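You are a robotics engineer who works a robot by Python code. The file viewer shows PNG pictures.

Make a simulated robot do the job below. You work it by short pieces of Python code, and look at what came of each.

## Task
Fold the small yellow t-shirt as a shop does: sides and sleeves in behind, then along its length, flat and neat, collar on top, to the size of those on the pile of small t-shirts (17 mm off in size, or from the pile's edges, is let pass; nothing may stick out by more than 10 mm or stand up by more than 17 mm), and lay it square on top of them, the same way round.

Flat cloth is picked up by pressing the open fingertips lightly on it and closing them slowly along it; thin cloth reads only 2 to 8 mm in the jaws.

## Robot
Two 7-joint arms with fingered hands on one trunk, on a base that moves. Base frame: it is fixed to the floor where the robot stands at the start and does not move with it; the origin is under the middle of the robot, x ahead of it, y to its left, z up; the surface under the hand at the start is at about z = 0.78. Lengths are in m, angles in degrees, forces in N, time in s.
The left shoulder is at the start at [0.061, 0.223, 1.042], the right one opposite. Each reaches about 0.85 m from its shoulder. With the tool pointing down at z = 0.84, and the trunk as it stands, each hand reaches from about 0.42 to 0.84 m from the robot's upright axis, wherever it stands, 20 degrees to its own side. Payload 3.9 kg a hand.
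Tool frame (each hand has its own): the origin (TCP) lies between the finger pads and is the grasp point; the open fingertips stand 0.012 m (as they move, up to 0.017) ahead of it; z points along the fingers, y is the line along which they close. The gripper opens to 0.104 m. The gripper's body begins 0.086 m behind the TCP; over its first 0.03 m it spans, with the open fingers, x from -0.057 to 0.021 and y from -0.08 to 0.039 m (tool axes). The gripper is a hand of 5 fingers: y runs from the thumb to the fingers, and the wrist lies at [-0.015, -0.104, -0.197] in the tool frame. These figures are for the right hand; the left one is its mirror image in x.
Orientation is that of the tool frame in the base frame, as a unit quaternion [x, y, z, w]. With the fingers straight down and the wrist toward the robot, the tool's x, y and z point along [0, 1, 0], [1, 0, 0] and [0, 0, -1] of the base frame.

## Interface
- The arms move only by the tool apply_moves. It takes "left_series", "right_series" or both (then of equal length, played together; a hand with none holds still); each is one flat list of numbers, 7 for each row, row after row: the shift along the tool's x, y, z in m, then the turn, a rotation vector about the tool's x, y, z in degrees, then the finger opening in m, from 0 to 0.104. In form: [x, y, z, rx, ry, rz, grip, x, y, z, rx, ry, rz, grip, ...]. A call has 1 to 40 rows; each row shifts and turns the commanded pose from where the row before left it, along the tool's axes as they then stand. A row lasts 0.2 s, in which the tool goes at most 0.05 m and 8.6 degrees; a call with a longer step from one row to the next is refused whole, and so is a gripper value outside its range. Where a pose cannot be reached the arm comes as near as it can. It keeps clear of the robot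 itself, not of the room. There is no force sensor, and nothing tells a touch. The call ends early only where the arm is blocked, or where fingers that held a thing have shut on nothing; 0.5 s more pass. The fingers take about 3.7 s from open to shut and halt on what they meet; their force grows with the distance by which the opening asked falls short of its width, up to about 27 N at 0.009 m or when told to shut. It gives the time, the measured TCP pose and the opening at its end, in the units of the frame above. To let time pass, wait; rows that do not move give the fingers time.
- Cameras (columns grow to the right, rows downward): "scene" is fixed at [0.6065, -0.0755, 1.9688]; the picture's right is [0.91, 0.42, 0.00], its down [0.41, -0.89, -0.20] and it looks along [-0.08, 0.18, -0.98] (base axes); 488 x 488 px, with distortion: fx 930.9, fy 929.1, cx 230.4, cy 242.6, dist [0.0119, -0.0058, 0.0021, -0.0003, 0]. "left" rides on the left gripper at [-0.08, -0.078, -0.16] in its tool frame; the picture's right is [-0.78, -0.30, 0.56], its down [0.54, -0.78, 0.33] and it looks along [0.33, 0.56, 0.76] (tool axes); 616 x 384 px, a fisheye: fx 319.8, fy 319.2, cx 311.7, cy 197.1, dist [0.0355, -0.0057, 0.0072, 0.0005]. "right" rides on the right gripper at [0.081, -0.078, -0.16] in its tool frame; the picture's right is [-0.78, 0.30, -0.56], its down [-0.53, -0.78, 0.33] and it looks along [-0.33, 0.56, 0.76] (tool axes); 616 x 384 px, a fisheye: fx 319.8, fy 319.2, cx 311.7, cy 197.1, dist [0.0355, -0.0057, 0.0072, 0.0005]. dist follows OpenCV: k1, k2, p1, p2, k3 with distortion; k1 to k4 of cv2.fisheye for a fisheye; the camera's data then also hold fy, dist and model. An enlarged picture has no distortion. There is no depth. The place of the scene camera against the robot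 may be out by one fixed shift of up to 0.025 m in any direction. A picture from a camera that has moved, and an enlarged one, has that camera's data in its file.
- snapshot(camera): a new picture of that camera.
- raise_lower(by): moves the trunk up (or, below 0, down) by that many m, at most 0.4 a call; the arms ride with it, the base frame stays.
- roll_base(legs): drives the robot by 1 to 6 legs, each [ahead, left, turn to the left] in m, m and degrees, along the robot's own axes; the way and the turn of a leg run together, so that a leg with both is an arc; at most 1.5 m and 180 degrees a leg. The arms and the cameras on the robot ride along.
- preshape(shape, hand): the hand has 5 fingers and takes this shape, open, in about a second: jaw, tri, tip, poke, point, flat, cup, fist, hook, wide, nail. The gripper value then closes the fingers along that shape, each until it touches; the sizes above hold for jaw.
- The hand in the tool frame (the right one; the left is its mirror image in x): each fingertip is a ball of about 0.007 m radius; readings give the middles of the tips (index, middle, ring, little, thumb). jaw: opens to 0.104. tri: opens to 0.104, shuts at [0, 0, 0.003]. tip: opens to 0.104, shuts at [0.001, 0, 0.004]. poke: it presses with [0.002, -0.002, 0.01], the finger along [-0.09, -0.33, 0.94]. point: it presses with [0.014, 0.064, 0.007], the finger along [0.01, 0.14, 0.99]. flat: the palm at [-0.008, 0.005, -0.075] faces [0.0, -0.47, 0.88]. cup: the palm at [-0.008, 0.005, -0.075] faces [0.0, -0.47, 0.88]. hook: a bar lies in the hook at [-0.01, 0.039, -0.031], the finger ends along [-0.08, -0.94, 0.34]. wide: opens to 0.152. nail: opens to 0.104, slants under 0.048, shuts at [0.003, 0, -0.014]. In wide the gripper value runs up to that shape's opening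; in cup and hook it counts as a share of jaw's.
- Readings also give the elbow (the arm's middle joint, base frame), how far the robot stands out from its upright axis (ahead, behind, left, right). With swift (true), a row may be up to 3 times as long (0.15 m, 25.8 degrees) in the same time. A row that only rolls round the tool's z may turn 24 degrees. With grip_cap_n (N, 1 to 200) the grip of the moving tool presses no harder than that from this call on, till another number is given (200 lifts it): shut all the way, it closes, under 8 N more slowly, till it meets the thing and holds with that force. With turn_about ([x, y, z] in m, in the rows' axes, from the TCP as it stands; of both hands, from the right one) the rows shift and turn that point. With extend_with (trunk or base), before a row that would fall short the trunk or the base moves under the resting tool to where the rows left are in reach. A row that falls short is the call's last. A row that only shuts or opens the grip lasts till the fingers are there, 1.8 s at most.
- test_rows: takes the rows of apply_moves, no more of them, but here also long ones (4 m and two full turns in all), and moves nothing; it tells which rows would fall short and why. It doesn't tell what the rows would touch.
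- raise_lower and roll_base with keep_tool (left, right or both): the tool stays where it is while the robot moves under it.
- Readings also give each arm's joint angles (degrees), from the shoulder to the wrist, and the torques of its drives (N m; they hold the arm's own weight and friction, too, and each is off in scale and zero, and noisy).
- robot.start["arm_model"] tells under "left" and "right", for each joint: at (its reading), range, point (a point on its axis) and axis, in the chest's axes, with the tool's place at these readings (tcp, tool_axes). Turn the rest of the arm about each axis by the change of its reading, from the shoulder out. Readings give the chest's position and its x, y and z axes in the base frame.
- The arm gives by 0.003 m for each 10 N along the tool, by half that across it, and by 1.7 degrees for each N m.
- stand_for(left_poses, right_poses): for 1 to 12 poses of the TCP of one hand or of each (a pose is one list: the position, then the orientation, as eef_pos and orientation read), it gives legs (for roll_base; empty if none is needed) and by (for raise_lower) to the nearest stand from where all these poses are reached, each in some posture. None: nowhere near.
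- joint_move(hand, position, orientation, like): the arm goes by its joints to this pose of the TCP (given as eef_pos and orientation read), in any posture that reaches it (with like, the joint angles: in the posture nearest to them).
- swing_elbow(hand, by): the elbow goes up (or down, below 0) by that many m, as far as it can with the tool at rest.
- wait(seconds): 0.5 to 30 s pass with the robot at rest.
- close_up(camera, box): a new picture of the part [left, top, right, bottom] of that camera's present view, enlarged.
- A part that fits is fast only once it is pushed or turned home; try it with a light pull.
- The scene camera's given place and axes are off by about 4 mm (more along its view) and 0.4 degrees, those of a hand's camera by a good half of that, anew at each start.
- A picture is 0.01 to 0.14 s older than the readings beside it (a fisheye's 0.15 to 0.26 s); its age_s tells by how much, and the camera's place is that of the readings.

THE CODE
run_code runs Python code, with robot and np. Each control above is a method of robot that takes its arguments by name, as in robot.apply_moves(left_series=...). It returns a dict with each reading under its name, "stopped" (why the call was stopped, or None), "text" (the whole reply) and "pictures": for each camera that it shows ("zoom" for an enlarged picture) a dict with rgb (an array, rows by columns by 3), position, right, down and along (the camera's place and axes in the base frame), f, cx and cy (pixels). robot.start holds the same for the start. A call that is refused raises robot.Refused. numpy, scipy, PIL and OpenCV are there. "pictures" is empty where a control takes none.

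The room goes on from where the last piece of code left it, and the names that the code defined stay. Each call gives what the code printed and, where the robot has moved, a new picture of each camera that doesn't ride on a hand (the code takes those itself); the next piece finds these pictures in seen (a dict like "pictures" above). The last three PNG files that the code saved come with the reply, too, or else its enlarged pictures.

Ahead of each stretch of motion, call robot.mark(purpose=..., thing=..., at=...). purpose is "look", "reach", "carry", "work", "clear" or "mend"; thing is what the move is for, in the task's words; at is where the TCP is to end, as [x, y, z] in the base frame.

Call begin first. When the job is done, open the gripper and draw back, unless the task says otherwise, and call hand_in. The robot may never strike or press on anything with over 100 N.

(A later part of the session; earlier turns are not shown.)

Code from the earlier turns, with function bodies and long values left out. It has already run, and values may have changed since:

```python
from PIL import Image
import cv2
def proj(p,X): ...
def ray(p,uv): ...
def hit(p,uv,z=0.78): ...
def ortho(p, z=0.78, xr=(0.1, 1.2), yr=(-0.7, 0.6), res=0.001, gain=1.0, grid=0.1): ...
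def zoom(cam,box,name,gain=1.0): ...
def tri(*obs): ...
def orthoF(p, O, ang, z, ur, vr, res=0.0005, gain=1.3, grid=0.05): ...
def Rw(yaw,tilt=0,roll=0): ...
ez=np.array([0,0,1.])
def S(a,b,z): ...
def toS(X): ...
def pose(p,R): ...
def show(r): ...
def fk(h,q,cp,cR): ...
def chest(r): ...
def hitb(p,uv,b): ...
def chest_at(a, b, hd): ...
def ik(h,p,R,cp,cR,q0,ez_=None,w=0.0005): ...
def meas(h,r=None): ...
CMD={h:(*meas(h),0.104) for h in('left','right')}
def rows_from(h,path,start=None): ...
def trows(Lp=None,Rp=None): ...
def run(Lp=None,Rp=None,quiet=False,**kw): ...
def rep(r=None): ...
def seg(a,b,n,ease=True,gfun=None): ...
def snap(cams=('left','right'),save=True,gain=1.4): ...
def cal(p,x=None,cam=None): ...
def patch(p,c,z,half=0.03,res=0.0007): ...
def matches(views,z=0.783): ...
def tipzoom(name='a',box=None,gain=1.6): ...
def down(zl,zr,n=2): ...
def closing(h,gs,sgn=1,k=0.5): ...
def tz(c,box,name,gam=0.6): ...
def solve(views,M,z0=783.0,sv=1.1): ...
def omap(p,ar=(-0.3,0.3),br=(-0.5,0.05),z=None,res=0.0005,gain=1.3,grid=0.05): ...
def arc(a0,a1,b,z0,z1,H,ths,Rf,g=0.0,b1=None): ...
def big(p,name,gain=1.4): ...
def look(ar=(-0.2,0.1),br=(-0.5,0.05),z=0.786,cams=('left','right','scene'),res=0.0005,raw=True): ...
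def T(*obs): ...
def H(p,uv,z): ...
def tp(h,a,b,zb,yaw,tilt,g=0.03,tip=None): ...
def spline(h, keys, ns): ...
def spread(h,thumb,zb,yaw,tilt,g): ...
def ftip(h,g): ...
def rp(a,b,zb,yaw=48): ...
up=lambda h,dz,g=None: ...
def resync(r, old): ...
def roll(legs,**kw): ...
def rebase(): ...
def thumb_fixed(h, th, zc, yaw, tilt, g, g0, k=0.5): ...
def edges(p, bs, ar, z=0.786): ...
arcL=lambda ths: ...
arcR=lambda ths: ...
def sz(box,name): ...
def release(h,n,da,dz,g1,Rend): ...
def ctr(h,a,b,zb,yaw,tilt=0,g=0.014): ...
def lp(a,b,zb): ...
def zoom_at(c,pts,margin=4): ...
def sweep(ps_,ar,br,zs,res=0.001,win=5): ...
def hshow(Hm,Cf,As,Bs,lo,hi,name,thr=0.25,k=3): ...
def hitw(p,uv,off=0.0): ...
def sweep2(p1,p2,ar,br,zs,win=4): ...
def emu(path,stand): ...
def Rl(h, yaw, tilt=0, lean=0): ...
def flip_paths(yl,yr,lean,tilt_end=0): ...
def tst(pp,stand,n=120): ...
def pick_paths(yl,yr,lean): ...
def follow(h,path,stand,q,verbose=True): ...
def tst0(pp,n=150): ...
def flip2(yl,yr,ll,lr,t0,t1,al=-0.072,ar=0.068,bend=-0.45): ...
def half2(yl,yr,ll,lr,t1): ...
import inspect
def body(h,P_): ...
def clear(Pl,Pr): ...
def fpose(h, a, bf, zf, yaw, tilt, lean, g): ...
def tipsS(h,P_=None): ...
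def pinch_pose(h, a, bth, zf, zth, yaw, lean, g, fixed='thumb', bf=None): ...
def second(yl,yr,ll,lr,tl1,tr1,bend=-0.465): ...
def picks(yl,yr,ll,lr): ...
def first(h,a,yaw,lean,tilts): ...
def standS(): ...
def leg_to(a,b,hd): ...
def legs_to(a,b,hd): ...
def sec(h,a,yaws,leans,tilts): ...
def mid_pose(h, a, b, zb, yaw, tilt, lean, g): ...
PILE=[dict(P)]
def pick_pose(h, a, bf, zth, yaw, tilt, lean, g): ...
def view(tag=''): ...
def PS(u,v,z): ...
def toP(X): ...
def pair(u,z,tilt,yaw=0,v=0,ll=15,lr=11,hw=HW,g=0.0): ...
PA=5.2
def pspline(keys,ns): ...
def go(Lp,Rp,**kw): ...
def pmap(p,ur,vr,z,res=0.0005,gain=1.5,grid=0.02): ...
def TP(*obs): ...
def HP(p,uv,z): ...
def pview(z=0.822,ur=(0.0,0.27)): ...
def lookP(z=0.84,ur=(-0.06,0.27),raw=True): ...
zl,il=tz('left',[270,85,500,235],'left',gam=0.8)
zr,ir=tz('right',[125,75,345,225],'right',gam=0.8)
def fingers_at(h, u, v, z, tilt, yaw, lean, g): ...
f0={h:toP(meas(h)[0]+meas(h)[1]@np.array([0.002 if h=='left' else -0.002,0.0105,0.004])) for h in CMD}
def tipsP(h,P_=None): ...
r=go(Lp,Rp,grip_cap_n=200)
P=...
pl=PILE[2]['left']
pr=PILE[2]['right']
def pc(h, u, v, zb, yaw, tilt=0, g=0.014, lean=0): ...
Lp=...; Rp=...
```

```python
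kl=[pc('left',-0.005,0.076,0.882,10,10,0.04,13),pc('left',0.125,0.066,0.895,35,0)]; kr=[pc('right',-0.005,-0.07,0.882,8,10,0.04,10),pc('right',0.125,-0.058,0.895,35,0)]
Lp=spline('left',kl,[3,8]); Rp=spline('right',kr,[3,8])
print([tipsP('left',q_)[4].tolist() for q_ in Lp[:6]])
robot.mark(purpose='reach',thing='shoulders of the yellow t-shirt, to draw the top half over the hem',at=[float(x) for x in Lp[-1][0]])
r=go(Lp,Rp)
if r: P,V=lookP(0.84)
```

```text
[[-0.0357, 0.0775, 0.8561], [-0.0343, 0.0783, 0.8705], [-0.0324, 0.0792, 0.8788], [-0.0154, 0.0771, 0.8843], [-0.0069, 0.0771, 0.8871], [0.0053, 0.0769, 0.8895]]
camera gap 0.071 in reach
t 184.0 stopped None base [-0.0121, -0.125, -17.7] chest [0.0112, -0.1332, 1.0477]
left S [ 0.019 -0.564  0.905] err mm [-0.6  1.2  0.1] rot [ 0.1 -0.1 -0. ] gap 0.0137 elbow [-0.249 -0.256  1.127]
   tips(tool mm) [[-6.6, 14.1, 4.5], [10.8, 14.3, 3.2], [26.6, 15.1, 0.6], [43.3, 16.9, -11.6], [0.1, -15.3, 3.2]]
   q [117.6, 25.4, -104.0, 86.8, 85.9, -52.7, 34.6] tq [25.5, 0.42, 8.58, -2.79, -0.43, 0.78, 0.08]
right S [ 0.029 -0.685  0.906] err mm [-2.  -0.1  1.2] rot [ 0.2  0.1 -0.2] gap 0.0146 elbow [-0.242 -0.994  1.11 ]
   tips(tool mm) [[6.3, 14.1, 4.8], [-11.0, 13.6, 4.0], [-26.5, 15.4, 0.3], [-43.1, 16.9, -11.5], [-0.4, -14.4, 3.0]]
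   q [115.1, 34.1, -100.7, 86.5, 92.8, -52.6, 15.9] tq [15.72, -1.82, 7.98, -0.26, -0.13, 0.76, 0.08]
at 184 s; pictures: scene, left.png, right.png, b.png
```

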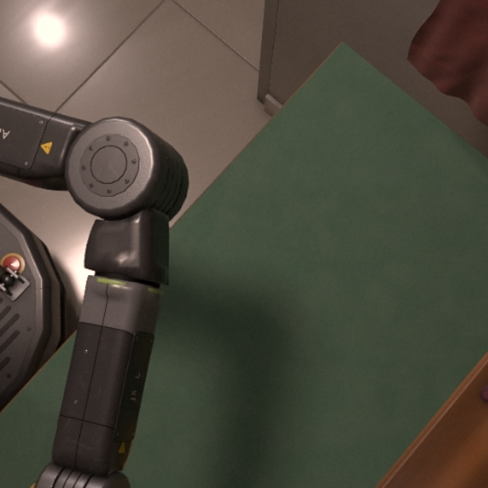

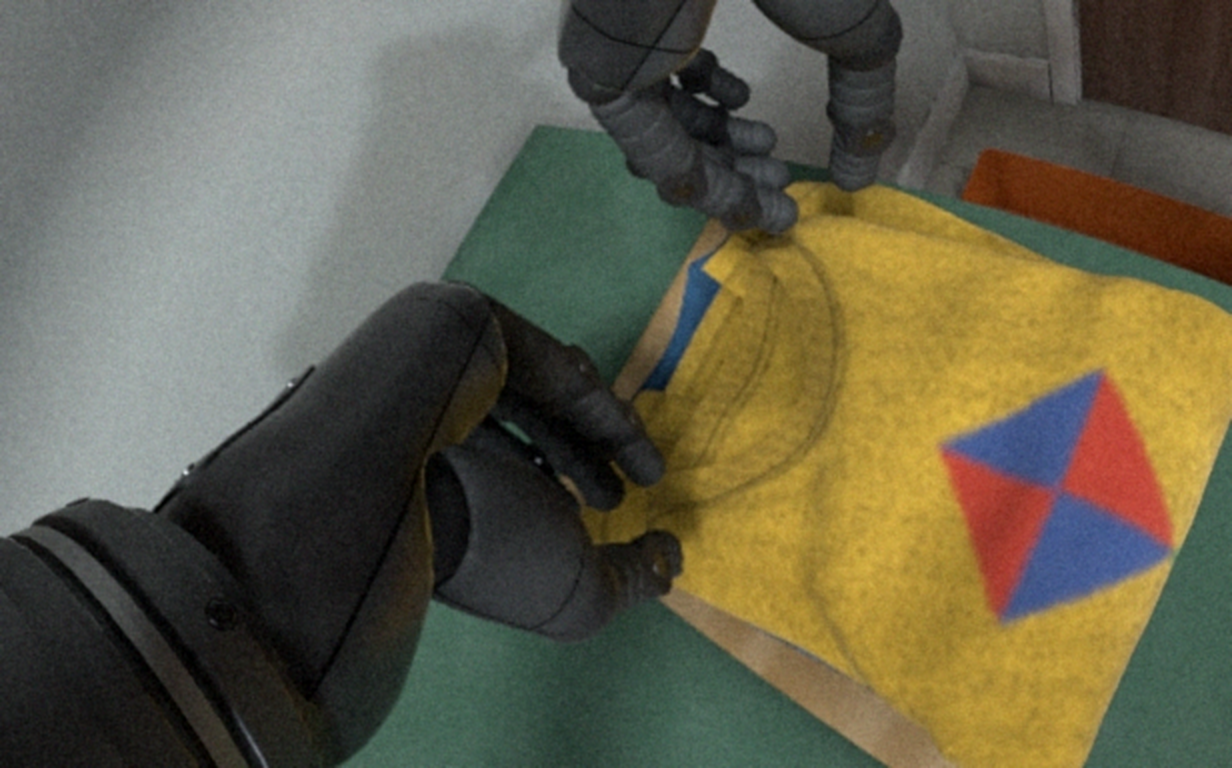

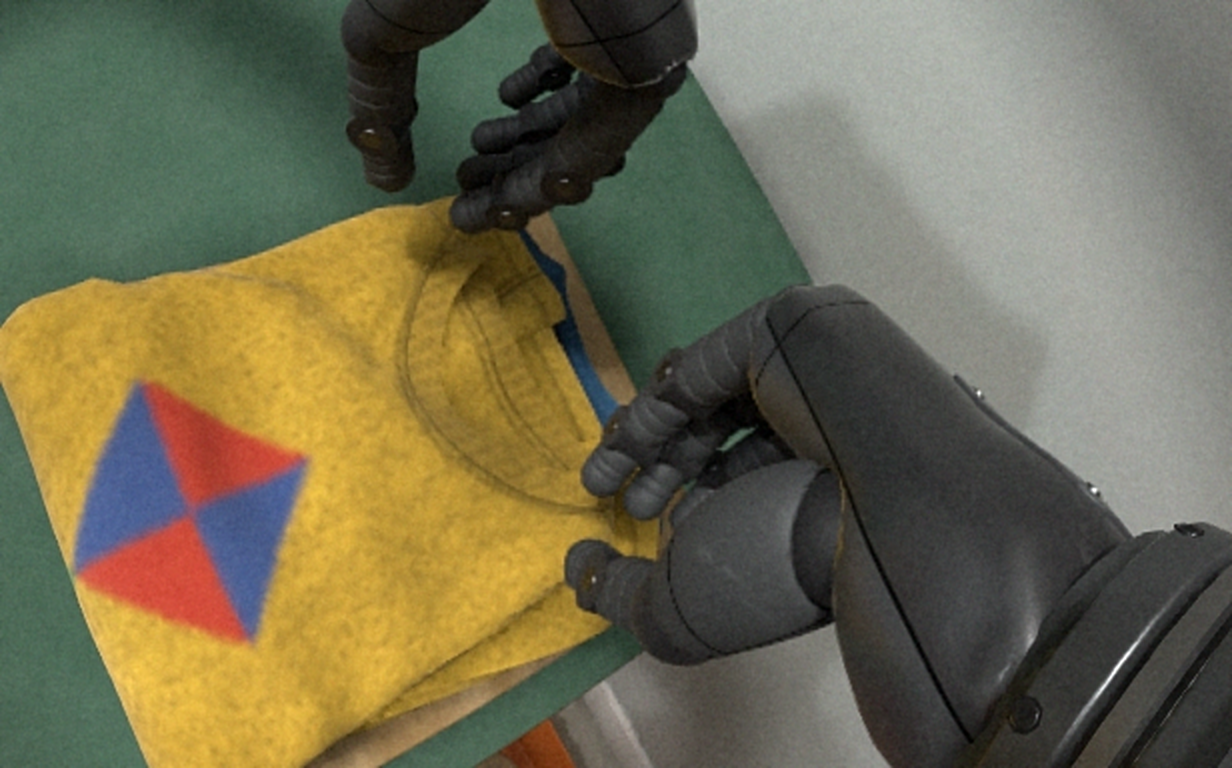

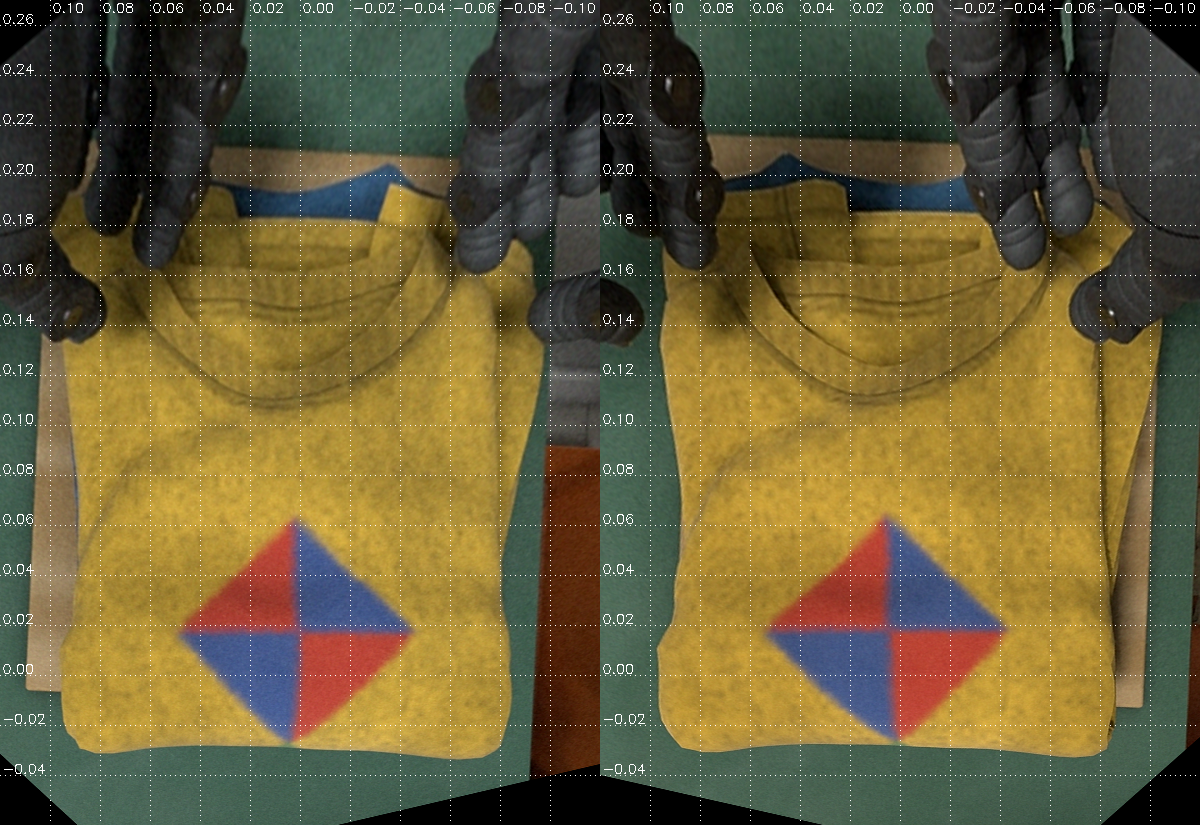

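```python
A,B=PILE[-2],PILE[-1]
obs={'kite top':((755,269),(489,260),(940,445),(308,457)),'kite centre':((801,321),(448,316),(1060,491),(193,514)),'kite L':((684,380),(333,257),(1002,623),(141,380)),'kite R':((909,276),(558,386),(1105,369),(253,645)),'kite bottom':((868,427),(376,432),(1174,551),(76,574))}
for k,o in obs.items():
    print(k,TP(*[(p,(x/2,y/2)) for p,(x,y) in zip((A['left'],A['right'],B['left'],B['right']),o)]), TP(*[(p,(x/2,y/2)) for p,(x,y) in zip((B['left'],B['right']),o[2:])])[0])
print('flap tip',TP((A['left'],(731/2,152/2)),(A['right'],(631/2,204/2)),(B['left'],(702/2,267/2))))
zl,il=tz('left',[380,60,560,190],'left',gam=0.8); zr,ir=tz('right',[140,250,330,384],'right',gam=0.8)
zl2,il2=tz('left',[270,230,480,384],'a',gam=0.8)
```

```text
kite top (array([0.059, 0.004, 0.863]), [0.0011, 0.0027, 0.0029, 0.0015]) [0.06  0.004 0.852]
kite centre (array([0.018, 0.003, 0.866]), [0.002, 0.0026, 0.0038, 0.0035]) [0.018 0.002 0.848]
kite L (array([0.017, 0.046, 0.867]), [0.0023, 0.0028, 0.0032, 0.0025]) [0.017 0.048 0.853]
kite R (array([ 0.018, -0.039,  0.863]), [0.002, 0.002, 0.003, 0.0032]) [ 0.017 -0.043  0.847]
kite bottom (array([-0.023,  0.003,  0.853]), [0.0021, 0.0017, 0.0038, 0.0039]) [-0.028  0.003  0.832]
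flap tip (array([ 0.196, -0.037,  0.843]), [0.0012, 0.0027, 0.0016])
at 184 s; pictures: left.png, right.png, a.png
```

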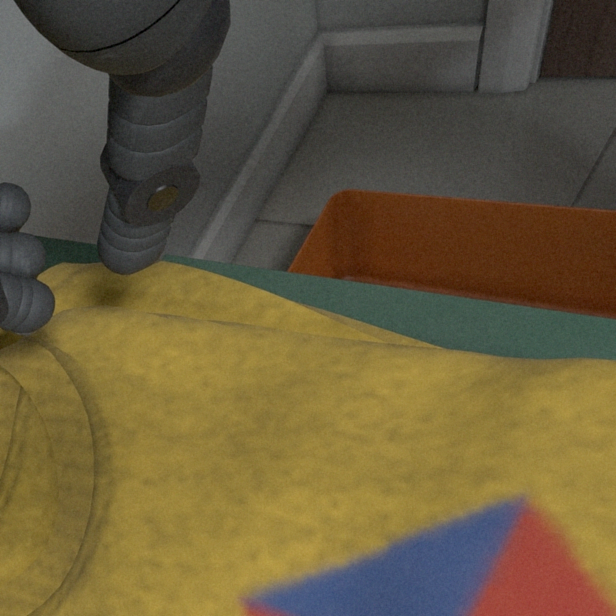

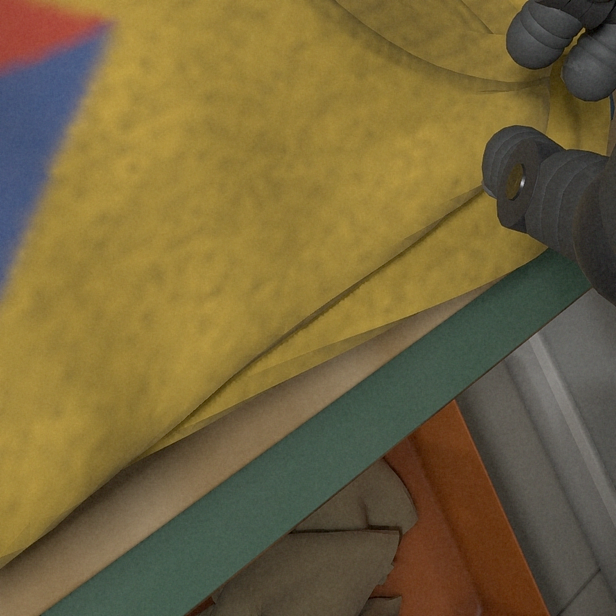

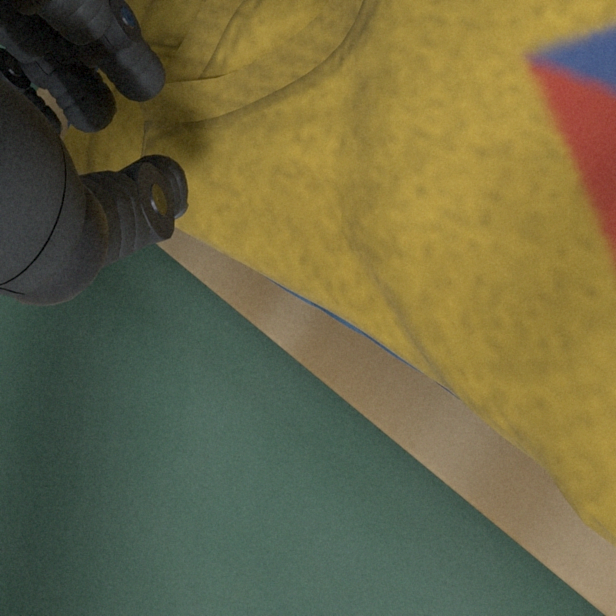

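```python
def psweep(ps_,ur,vr,zs,res=0.001,win=4):
    As=np.arange(ur[1],ur[0],-res); Bs=np.arange(vr[1],vr[0],-res); A_,B_=np.meshgrid(As,Bs,indexing='ij')
    eu=PS(1,0,0)-PS(0,0,0); ev=PS(0,1,0)-PS(0,0,0)
    qs_=[cal(p) for p in ps_]; G=[cv2.GaussianBlur(np.log(p['rgb'][...,:2].astype(np.float32).sum(-1)+8),(0,0),0.9) for p in ps_]; C=[]
    for z in zs:
        Q=PS(0,0,z)+A_[...,None]*eu+B_[...,None]*ev; I=[]
        for q,g in zip(qs_,G):
            uv=proj(q,Q).astype(np.float32); i=cv2.remap(g,uv[...,0],uv[...,1],cv2.INTER_LINEAR)
            i=i-cv2.GaussianBlur(i,(0,0),3); I.append(i/np.sqrt(cv2.GaussianBlur(i*i,(0,0),3)+1e-5))
        C.append(cv2.GaussianBlur(I[0]*I[1],(0,0),win))
    C=np.array(C); return np.array(zs)[C.argmax(0)],C.max(0),As,Bs
def pheight(p1,p2,ur=(-0.05,0.25),vr=(-0.12,0.12),zs=np.arange(0.77,0.885,0.0015),name='a'):
    best=None; c1,c2=np.array(p1['position']),np.array(p2['position']); e=c2-c1; e[2]=0; e/=np.linalg.norm(e); n=np.cross(ez,e)
    for d in np.arange(-0.004,0.0041,0.001):
        q=dict(p2); q['position']=c2+d*n
        Cf=psweep([p1,q],(0.0,0.2),(-0.07,0.07),np.arange(0.825,0.875,0.003),res=0.0015)[1]; sc=np.median(Cf)
        if best is None or sc>best[0]: best=(sc,d)
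    q=dict(p2); q['position']=c2+best[1]*n; print('shift',best)
    o=psweep([p1,q],ur,vr,zs); hshow(*o,0.80,0.875,name); return o
o=pheight(V[0],V[1])
print('blue tip R',HP(B['left'],(693/2,262/2),0.82),'blue tip L',HP(B['right'],(565/2,270/2),0.82))
print('cams',toP(cal(B['left'])['position']),toP(cal(B['right'])['position']))
```

```text
shift (np.float32(0.6927408), np.float64(-0.002))
blue tip R [[ 0.22  -0.045  0.82 ]] blue tip L [[0.226 0.052 0.82 ]]
cams [0.011 0.048 1.068] [ 0.014 -0.034  1.066]
at 184 s; pictures: a.png
```

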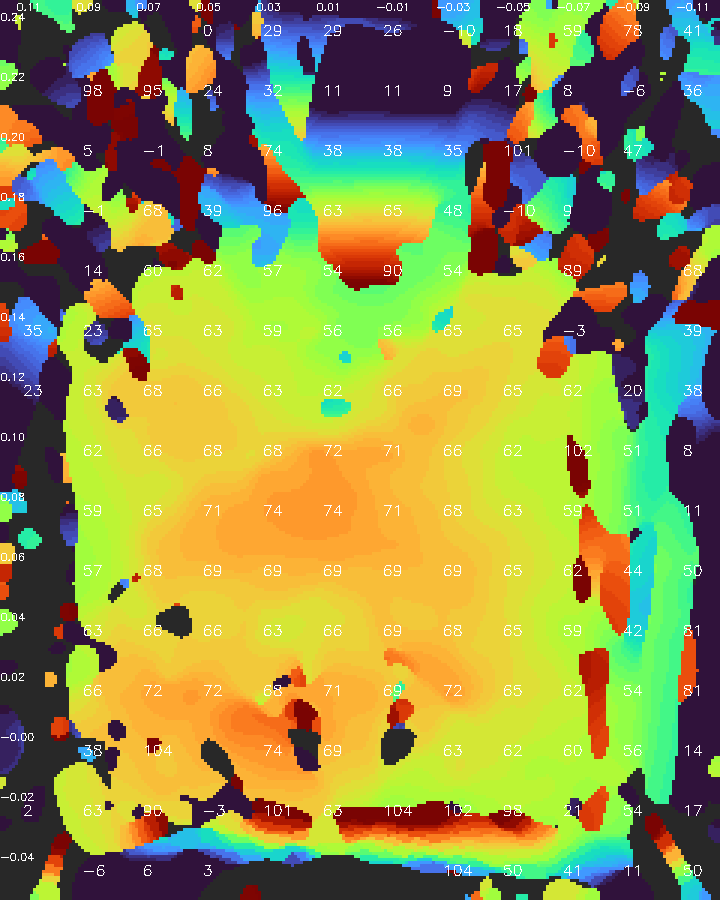

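```python
Lp=seg(CMD['left'],pc('left',0.125,0.069,0.838,35),6); Rp=seg(CMD['right'],pc('right',0.128,-0.055,0.838,35),6)
r=go(Lp,Rp)
robot.mark(purpose='work',thing='yellow t-shirt: draw the top half forward over the hem',at=[float(x) for x in pc('left',0.168,0.064,0.838,35)[0]])
Lp=seg(CMD['left'],pc('left',0.145,0.066,0.838,35),5); Rp=seg(CMD['right'],pc('right',0.147,-0.058,0.838,35),5)
ez_=[(meas(h)[0]-CMD[h][0])[2] for h in CMD]; print(ez_)
if max(ez_)<0.0045: r=go(Lp,Rp)
P,V=lookP(0.84)
```

```text
camera gap 0.078 in reach
t 185.6 stopped None base [-0.0121, -0.125, -17.7] chest [0.0107, -0.1332, 1.0465]
left S [ 0.019 -0.561  0.85 ] err mm [-0.3  1.   1.7] rot [-0.  0. -0.] gap 0.0137 elbow [-0.243 -0.255  1.104]
   tips(tool mm) [[-6.6, 14.1, 4.5], [10.8, 14.3, 3.2], [26.6, 15.1, 0.6], [43.3, 16.9, -11.6], [0.1, -15.3, 3.2]]
   q [113.7, 25.6, -107.8, 88.1, 80.0, -47.2, 38.5] tq [22.57, 0.36, 7.0, -1.99, -0.34, 0.52, 0.07]
right S [ 0.031 -0.682  0.85 ] err mm [-2.2 -0.1  2.5] rot [-0.1  0.1 -0.1] gap 0.0148 elbow [-0.236 -0.99   1.087]
   tips(tool mm) [[5.8, 13.5, 3.7], [-10.4, 13.7, 3.2], [-26.5, 15.4, 0.3], [-43.1, 16.9, -11.5], [-0.4, -14.4, 3.0]]
   q [111.0, 33.5, -104.3, 87.0, 88.1, -46.3, 18.4] tq [13.07, -2.73, 6.94, -0.21, -0.06, 0.42, 0.07]
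[np.float64(0.0017000000000000348), np.float64(0.0024999999999999467)]
camera gap 0.078 in reach
t 187.2 stopped None base [-0.0122, -0.125, -17.7] chest [0.0104, -0.1329, 1.0463]
left S [ 0.038 -0.562  0.849] err mm [-1.4  0.9  0.8] rot [ 0.  -0.1 -0. ] gap 0.0151 elbow [-0.237 -0.266  1.097]
   tips(tool mm) [[-5.4, 14.0, 3.4], [10.8, 14.3, 3.2], [26.6, 15.1, 0.6], [43.3, 16.9, -11.6], [0.2, -15.7, 3.6]]
   q [112.2, 23.5, -106.7, 82.4, 82.6, -47.2, 33.8] tq [24.44, 0.48, 7.39, -2.72, -0.61, 0.7, 0.03]
right S [ 0.05  -0.682  0.85 ] err mm [-2.5  0.7  1.8] rot [ 0.1  0.1 -0.2] gap 0.0154 elbow [-0.229 -0.979  1.081]
   tips(tool mm) [[5.8, 13.5, 3.7], [-10.5, 13.7, 4.1], [-27.2, 10.1, 0.1], [-43.2, 12.6, -12.1], [0.7, -13.8, 1.4]]
   q [109.5, 31.4, -102.9, 81.2, 90.8, -47.0, 13.5] tq [14.26, -1.37, 7.07, -0.59, -0.2, 0.62, -0.06]
at 188 s; pictures: scene, left.png, right.png, b.png
```

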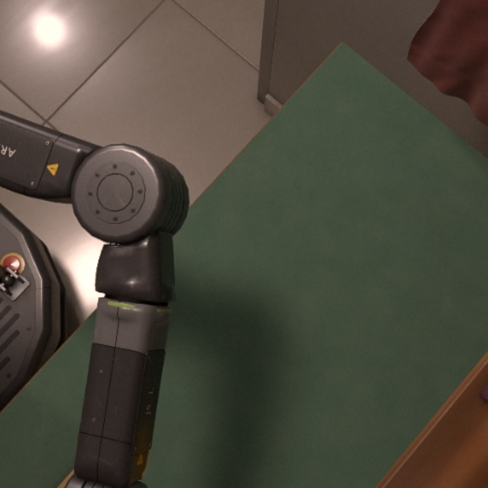

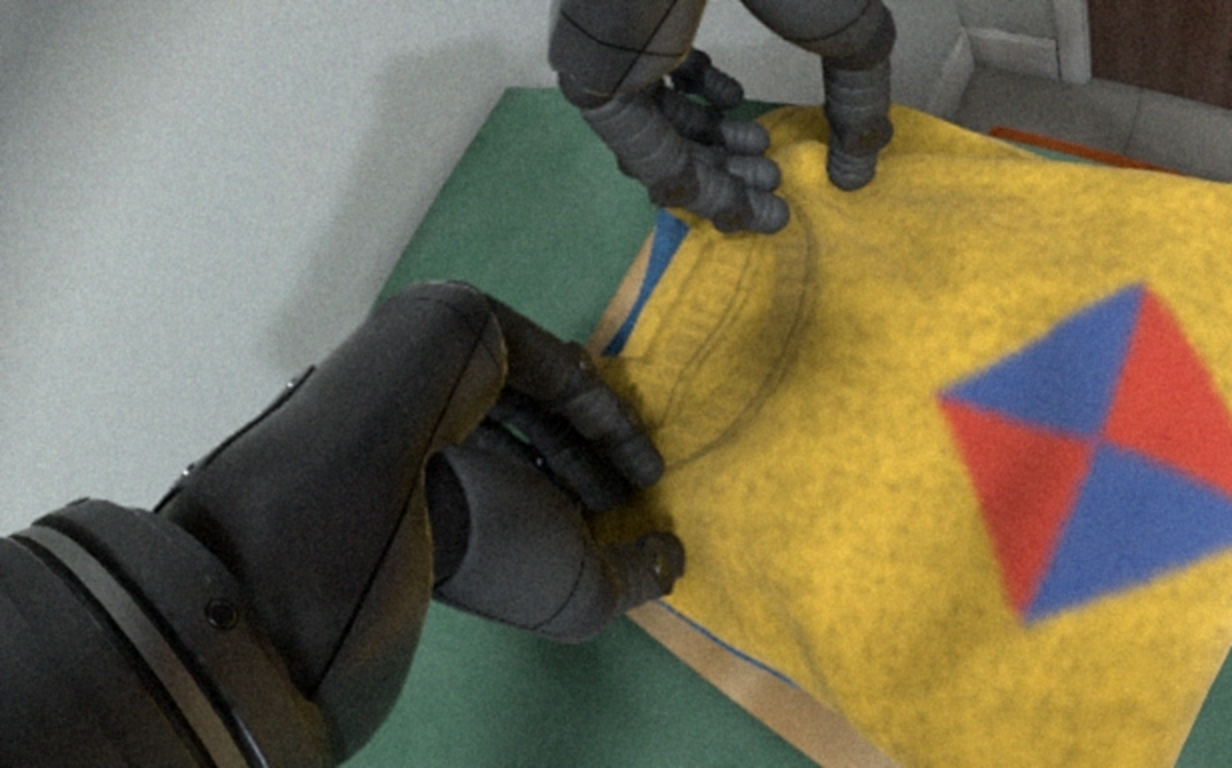

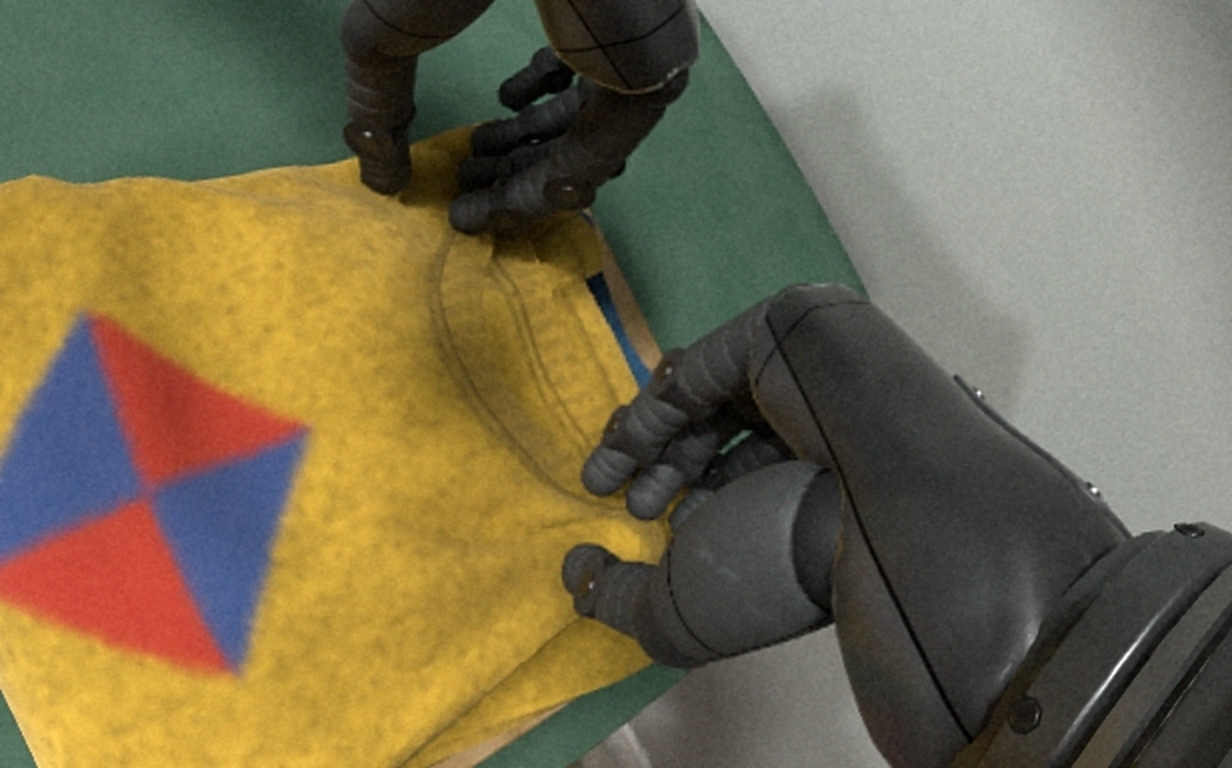

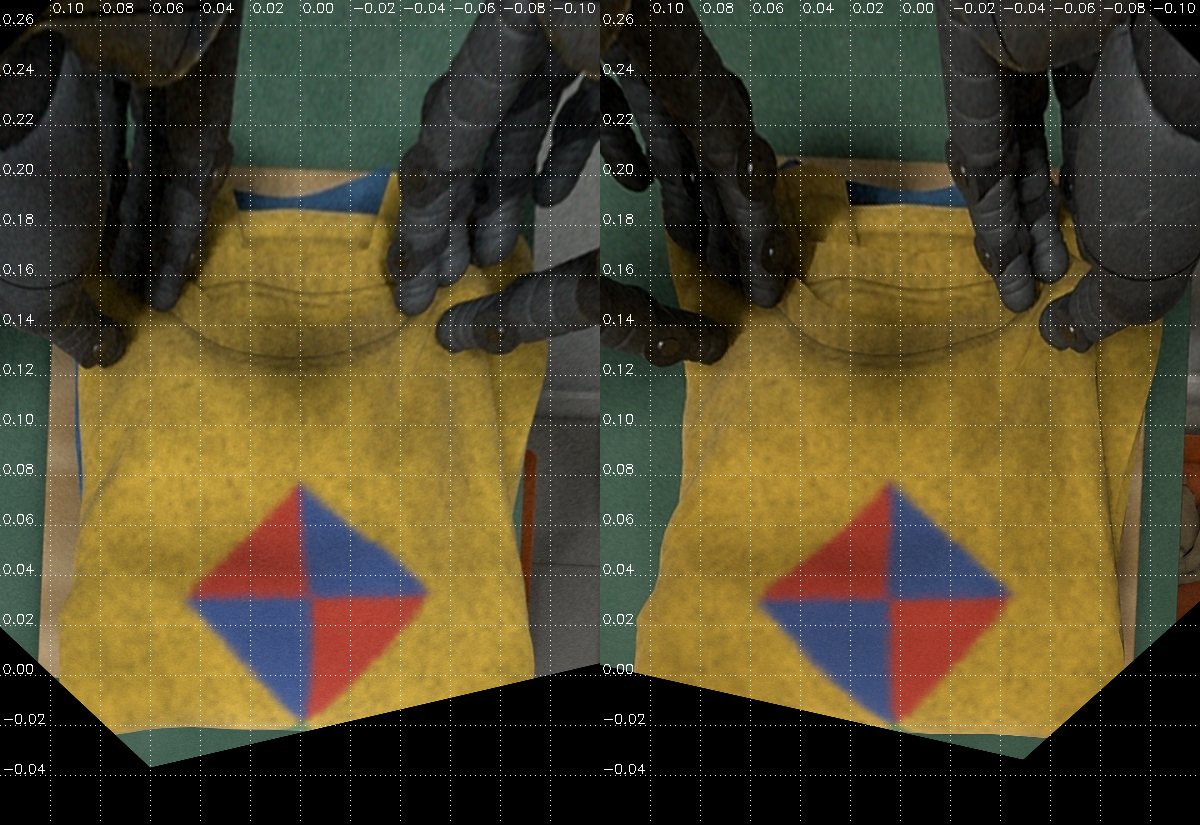

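```python
Lp=seg(CMD['left'],pc('left',0.167,0.065,0.8365,35),6); Rp=seg(CMD['right'],pc('right',0.169,-0.060,0.8365,35),6)
r=go(Lp,Rp)
def lookP(z=0.84,ur=(-0.05,0.27),raw=True):
    P=snap(('left','right'),save=False); PILE.append(dict(P))
    if raw: big(P['left'],'left',1.5); big(P['right'],'right',1.5)
    zz=[tz('left',[250,40,616,384],None)[0],tz('right',[0,40,366,384],None)[0]]
    Image.fromarray(np.hstack([pmap(q_,ur,(-0.12,0.12),z,res=0.0004) for q_ in zz])).save('b.png'); return P,zz
P,V=lookP(0.84)
```

```text
camera gap 0.078 in reach
t 189.9 stopped None base [-0.0122, -0.125, -17.7] chest [0.01, -0.1328, 1.0464]
left S [ 0.06  -0.561  0.848] err mm [-1.2  1.   1.8] rot [ 0.  -0.1 -0. ] gap 0.0154 elbow [-0.231 -0.278  1.089]
   tips(tool mm) [[-4.7, 14.4, 4.3], [11.4, 13.6, 3.7], [26.6, 15.1, 0.6], [43.3, 16.9, -11.6], [-0.2, -15.4, 2.7]]
   q [110.4, 21.4, -105.2, 75.7, 85.4, -47.3, 28.0] tq [23.48, 0.77, 7.01, -3.09, -0.72, 0.82, 0.02]
right S [ 0.071 -0.683  0.849] err mm [-3.1 -0.2  2.7] rot [ 0.1  0.1 -0.1] gap 0.0098 elbow [-0.222 -0.966  1.074]
   tips(tool mm) [[5.5, 10.4, 4.2], [-10.1, 11.0, 3.5], [-26.7, 5.4, -0.2], [-42.3, 9.2, -11.9], [1.2, -13.6, 3.4]]
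   q [107.8, 28.9, -101.2, 74.4, 93.4, -47.8, 8.2] tq [14.67, -1.39, 6.53, -0.51, -0.45, 0.61, -0.03]
at 192 s; pictures: scene, left.png, right.png, b.png
```

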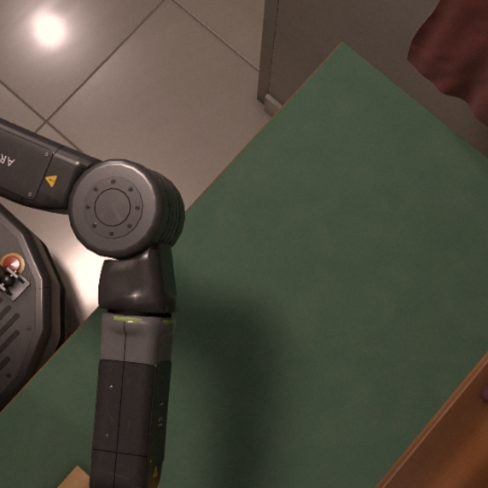

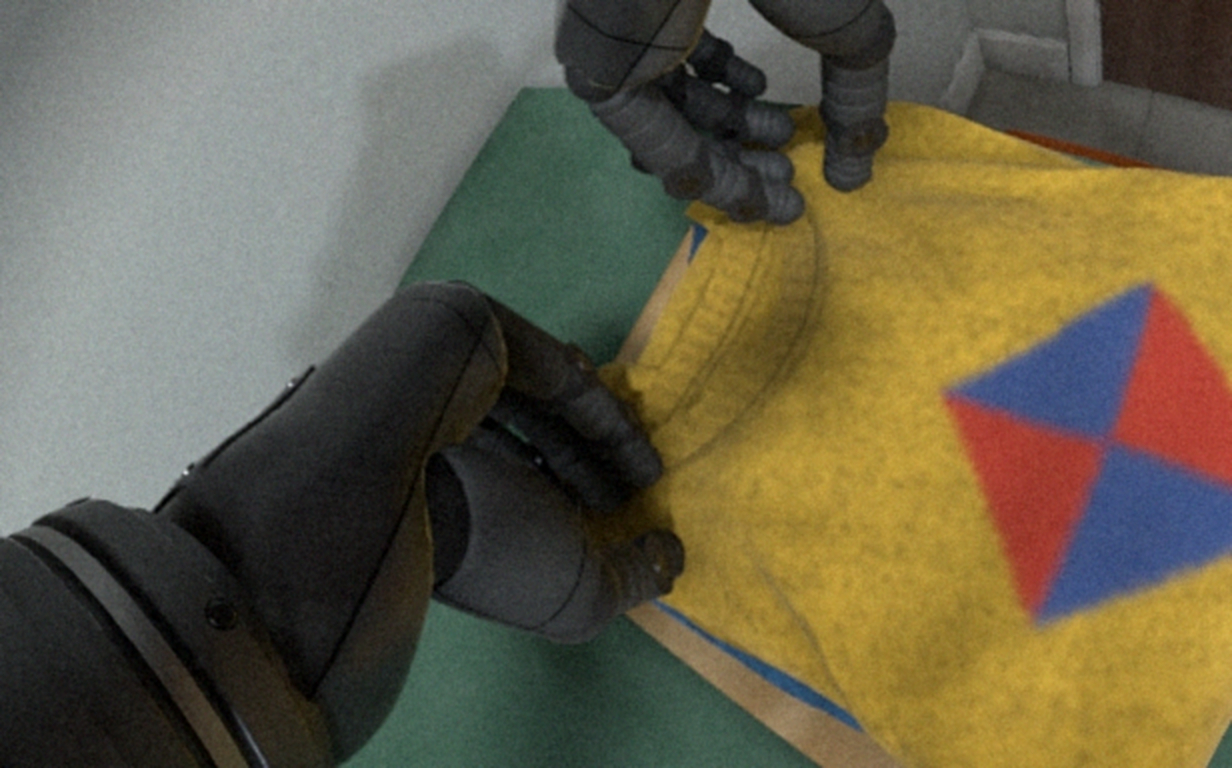

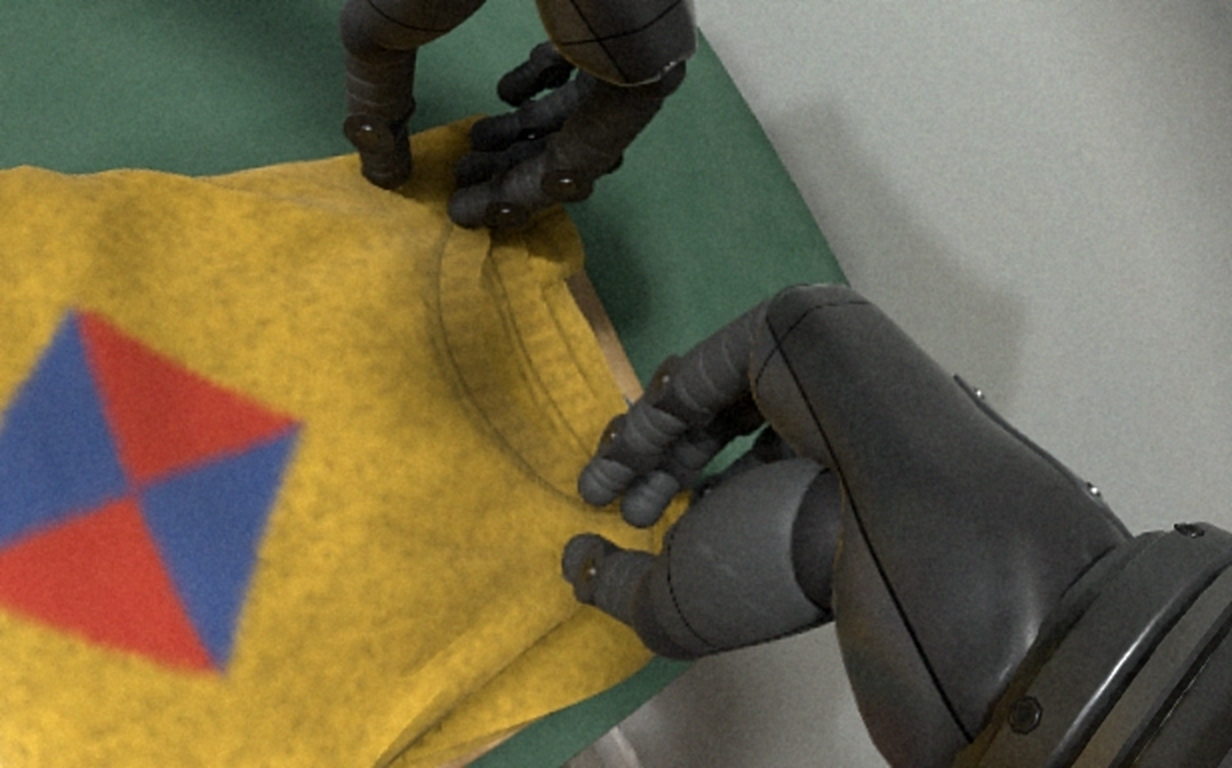

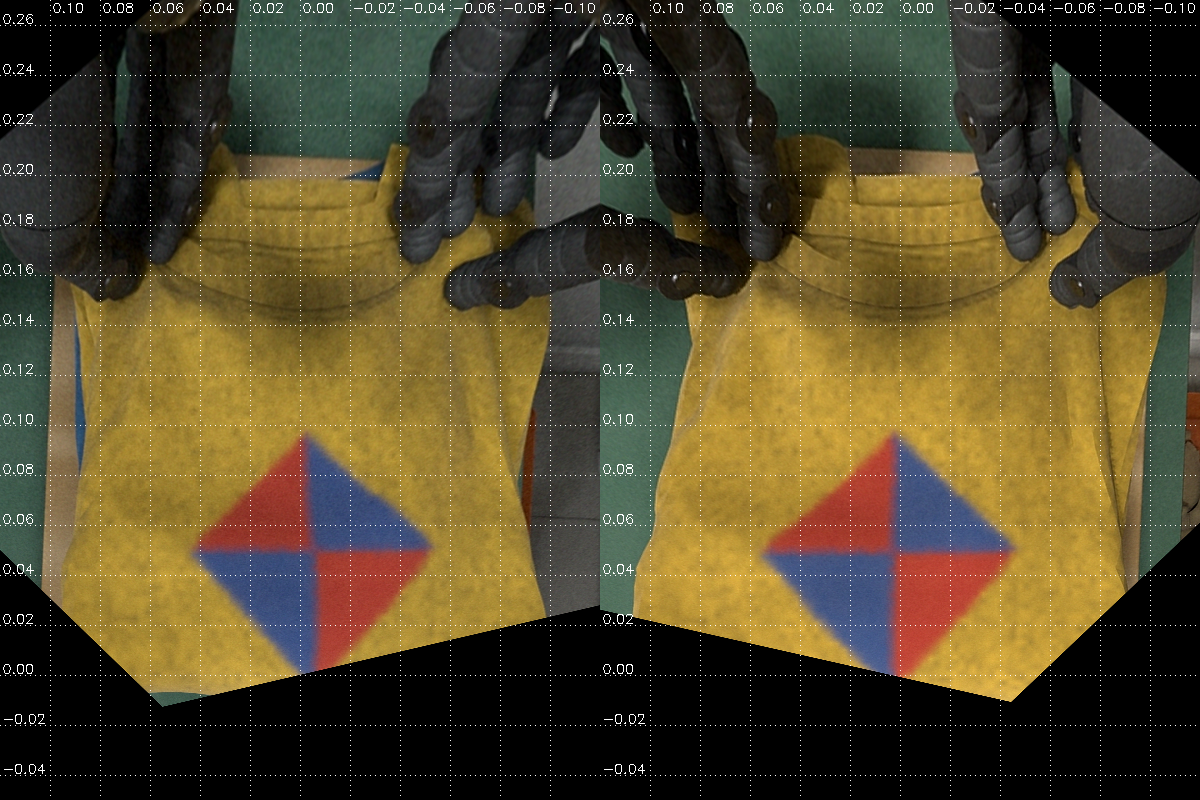

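```python
Lp=seg(CMD['left'],pc('left',0.173,0.066,0.839,35),3); Rp=seg(CMD['right'],pc('right',0.176,-0.061,0.8395,35),3)
r=go(Lp,Rp,quiet=True)
hov=pc('right',0.15,-0.135,0.872,0,0,0.04)
robot.mark(purpose='reach',thing='right side of the yellow t-shirt, where the lower half bulges',at=[float(x) for x in hov[0]])
Rp=spline('right',[pc('right',0.176,-0.065,0.868,32),hov],[3,7]); Lp=[CMD['left']]*len(Rp)
r=go(Lp,Rp)
P=snap(('left','right'),save=False); PILE.append(dict(P)); big(P['right'],'right',1.5); big(P['left'],'left',1.5)
V=[tz('left',[250,40,616,384],None)[0],tz('right',[0,60,366,384],None)[0]]
Image.fromarray(np.hstack([pmap(q_,(-0.05,0.27),(-0.14,0.12),0.832,res=0.0004) for q_ in V])).save('b.png')
```

```text
camera gap 0.08 in reach
camera gap 0.079 in reach
t 195.8 stopped None base [-0.0122, -0.125, -17.7] chest [0.0114, -0.1338, 1.0458]
left S [ 0.067 -0.559  0.85 ] err mm [-0.4  0.9  0.9] rot [ 0.1  0.  -0. ] gap 0.0 elbow [-0.23  -0.279  1.088]
   tips(tool mm) [[-5.9, 5.6, 4.3], [11.2, 3.4, 4.0], [26.9, -0.2, -1.6], [42.5, 2.2, -12.1], [-0.9, -6.1, 2.7]]
   q [110.3, 21.0, -104.7, 74.2, 86.1, -47.6, 26.6] tq [25.9, -0.16, 8.27, -2.44, -0.12, 0.79, -0.02]
right S [ 0.062 -0.759  0.883] err mm [-1.5 -0.5  1. ] rot [ 0.3  0.1 -0.3] gap 0.04 elbow [-0.25  -1.001  1.123]
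   tips(tool mm) [[6.1, 27.2, 4.1], [-11.5, 26.0, 3.3], [-26.6, 27.7, 0.2], [-43.6, 29.7, -12.5], [0.2, -28.3, 3.0]]
   q [119.6, 35.4, -111.1, 87.6, 76.0, -57.0, 55.7] tq [15.2, -3.5, 8.27, -1.15, -0.31, 0.31, 0.02]
at 197 s; pictures: scene, right.png, left.png, b.png
```

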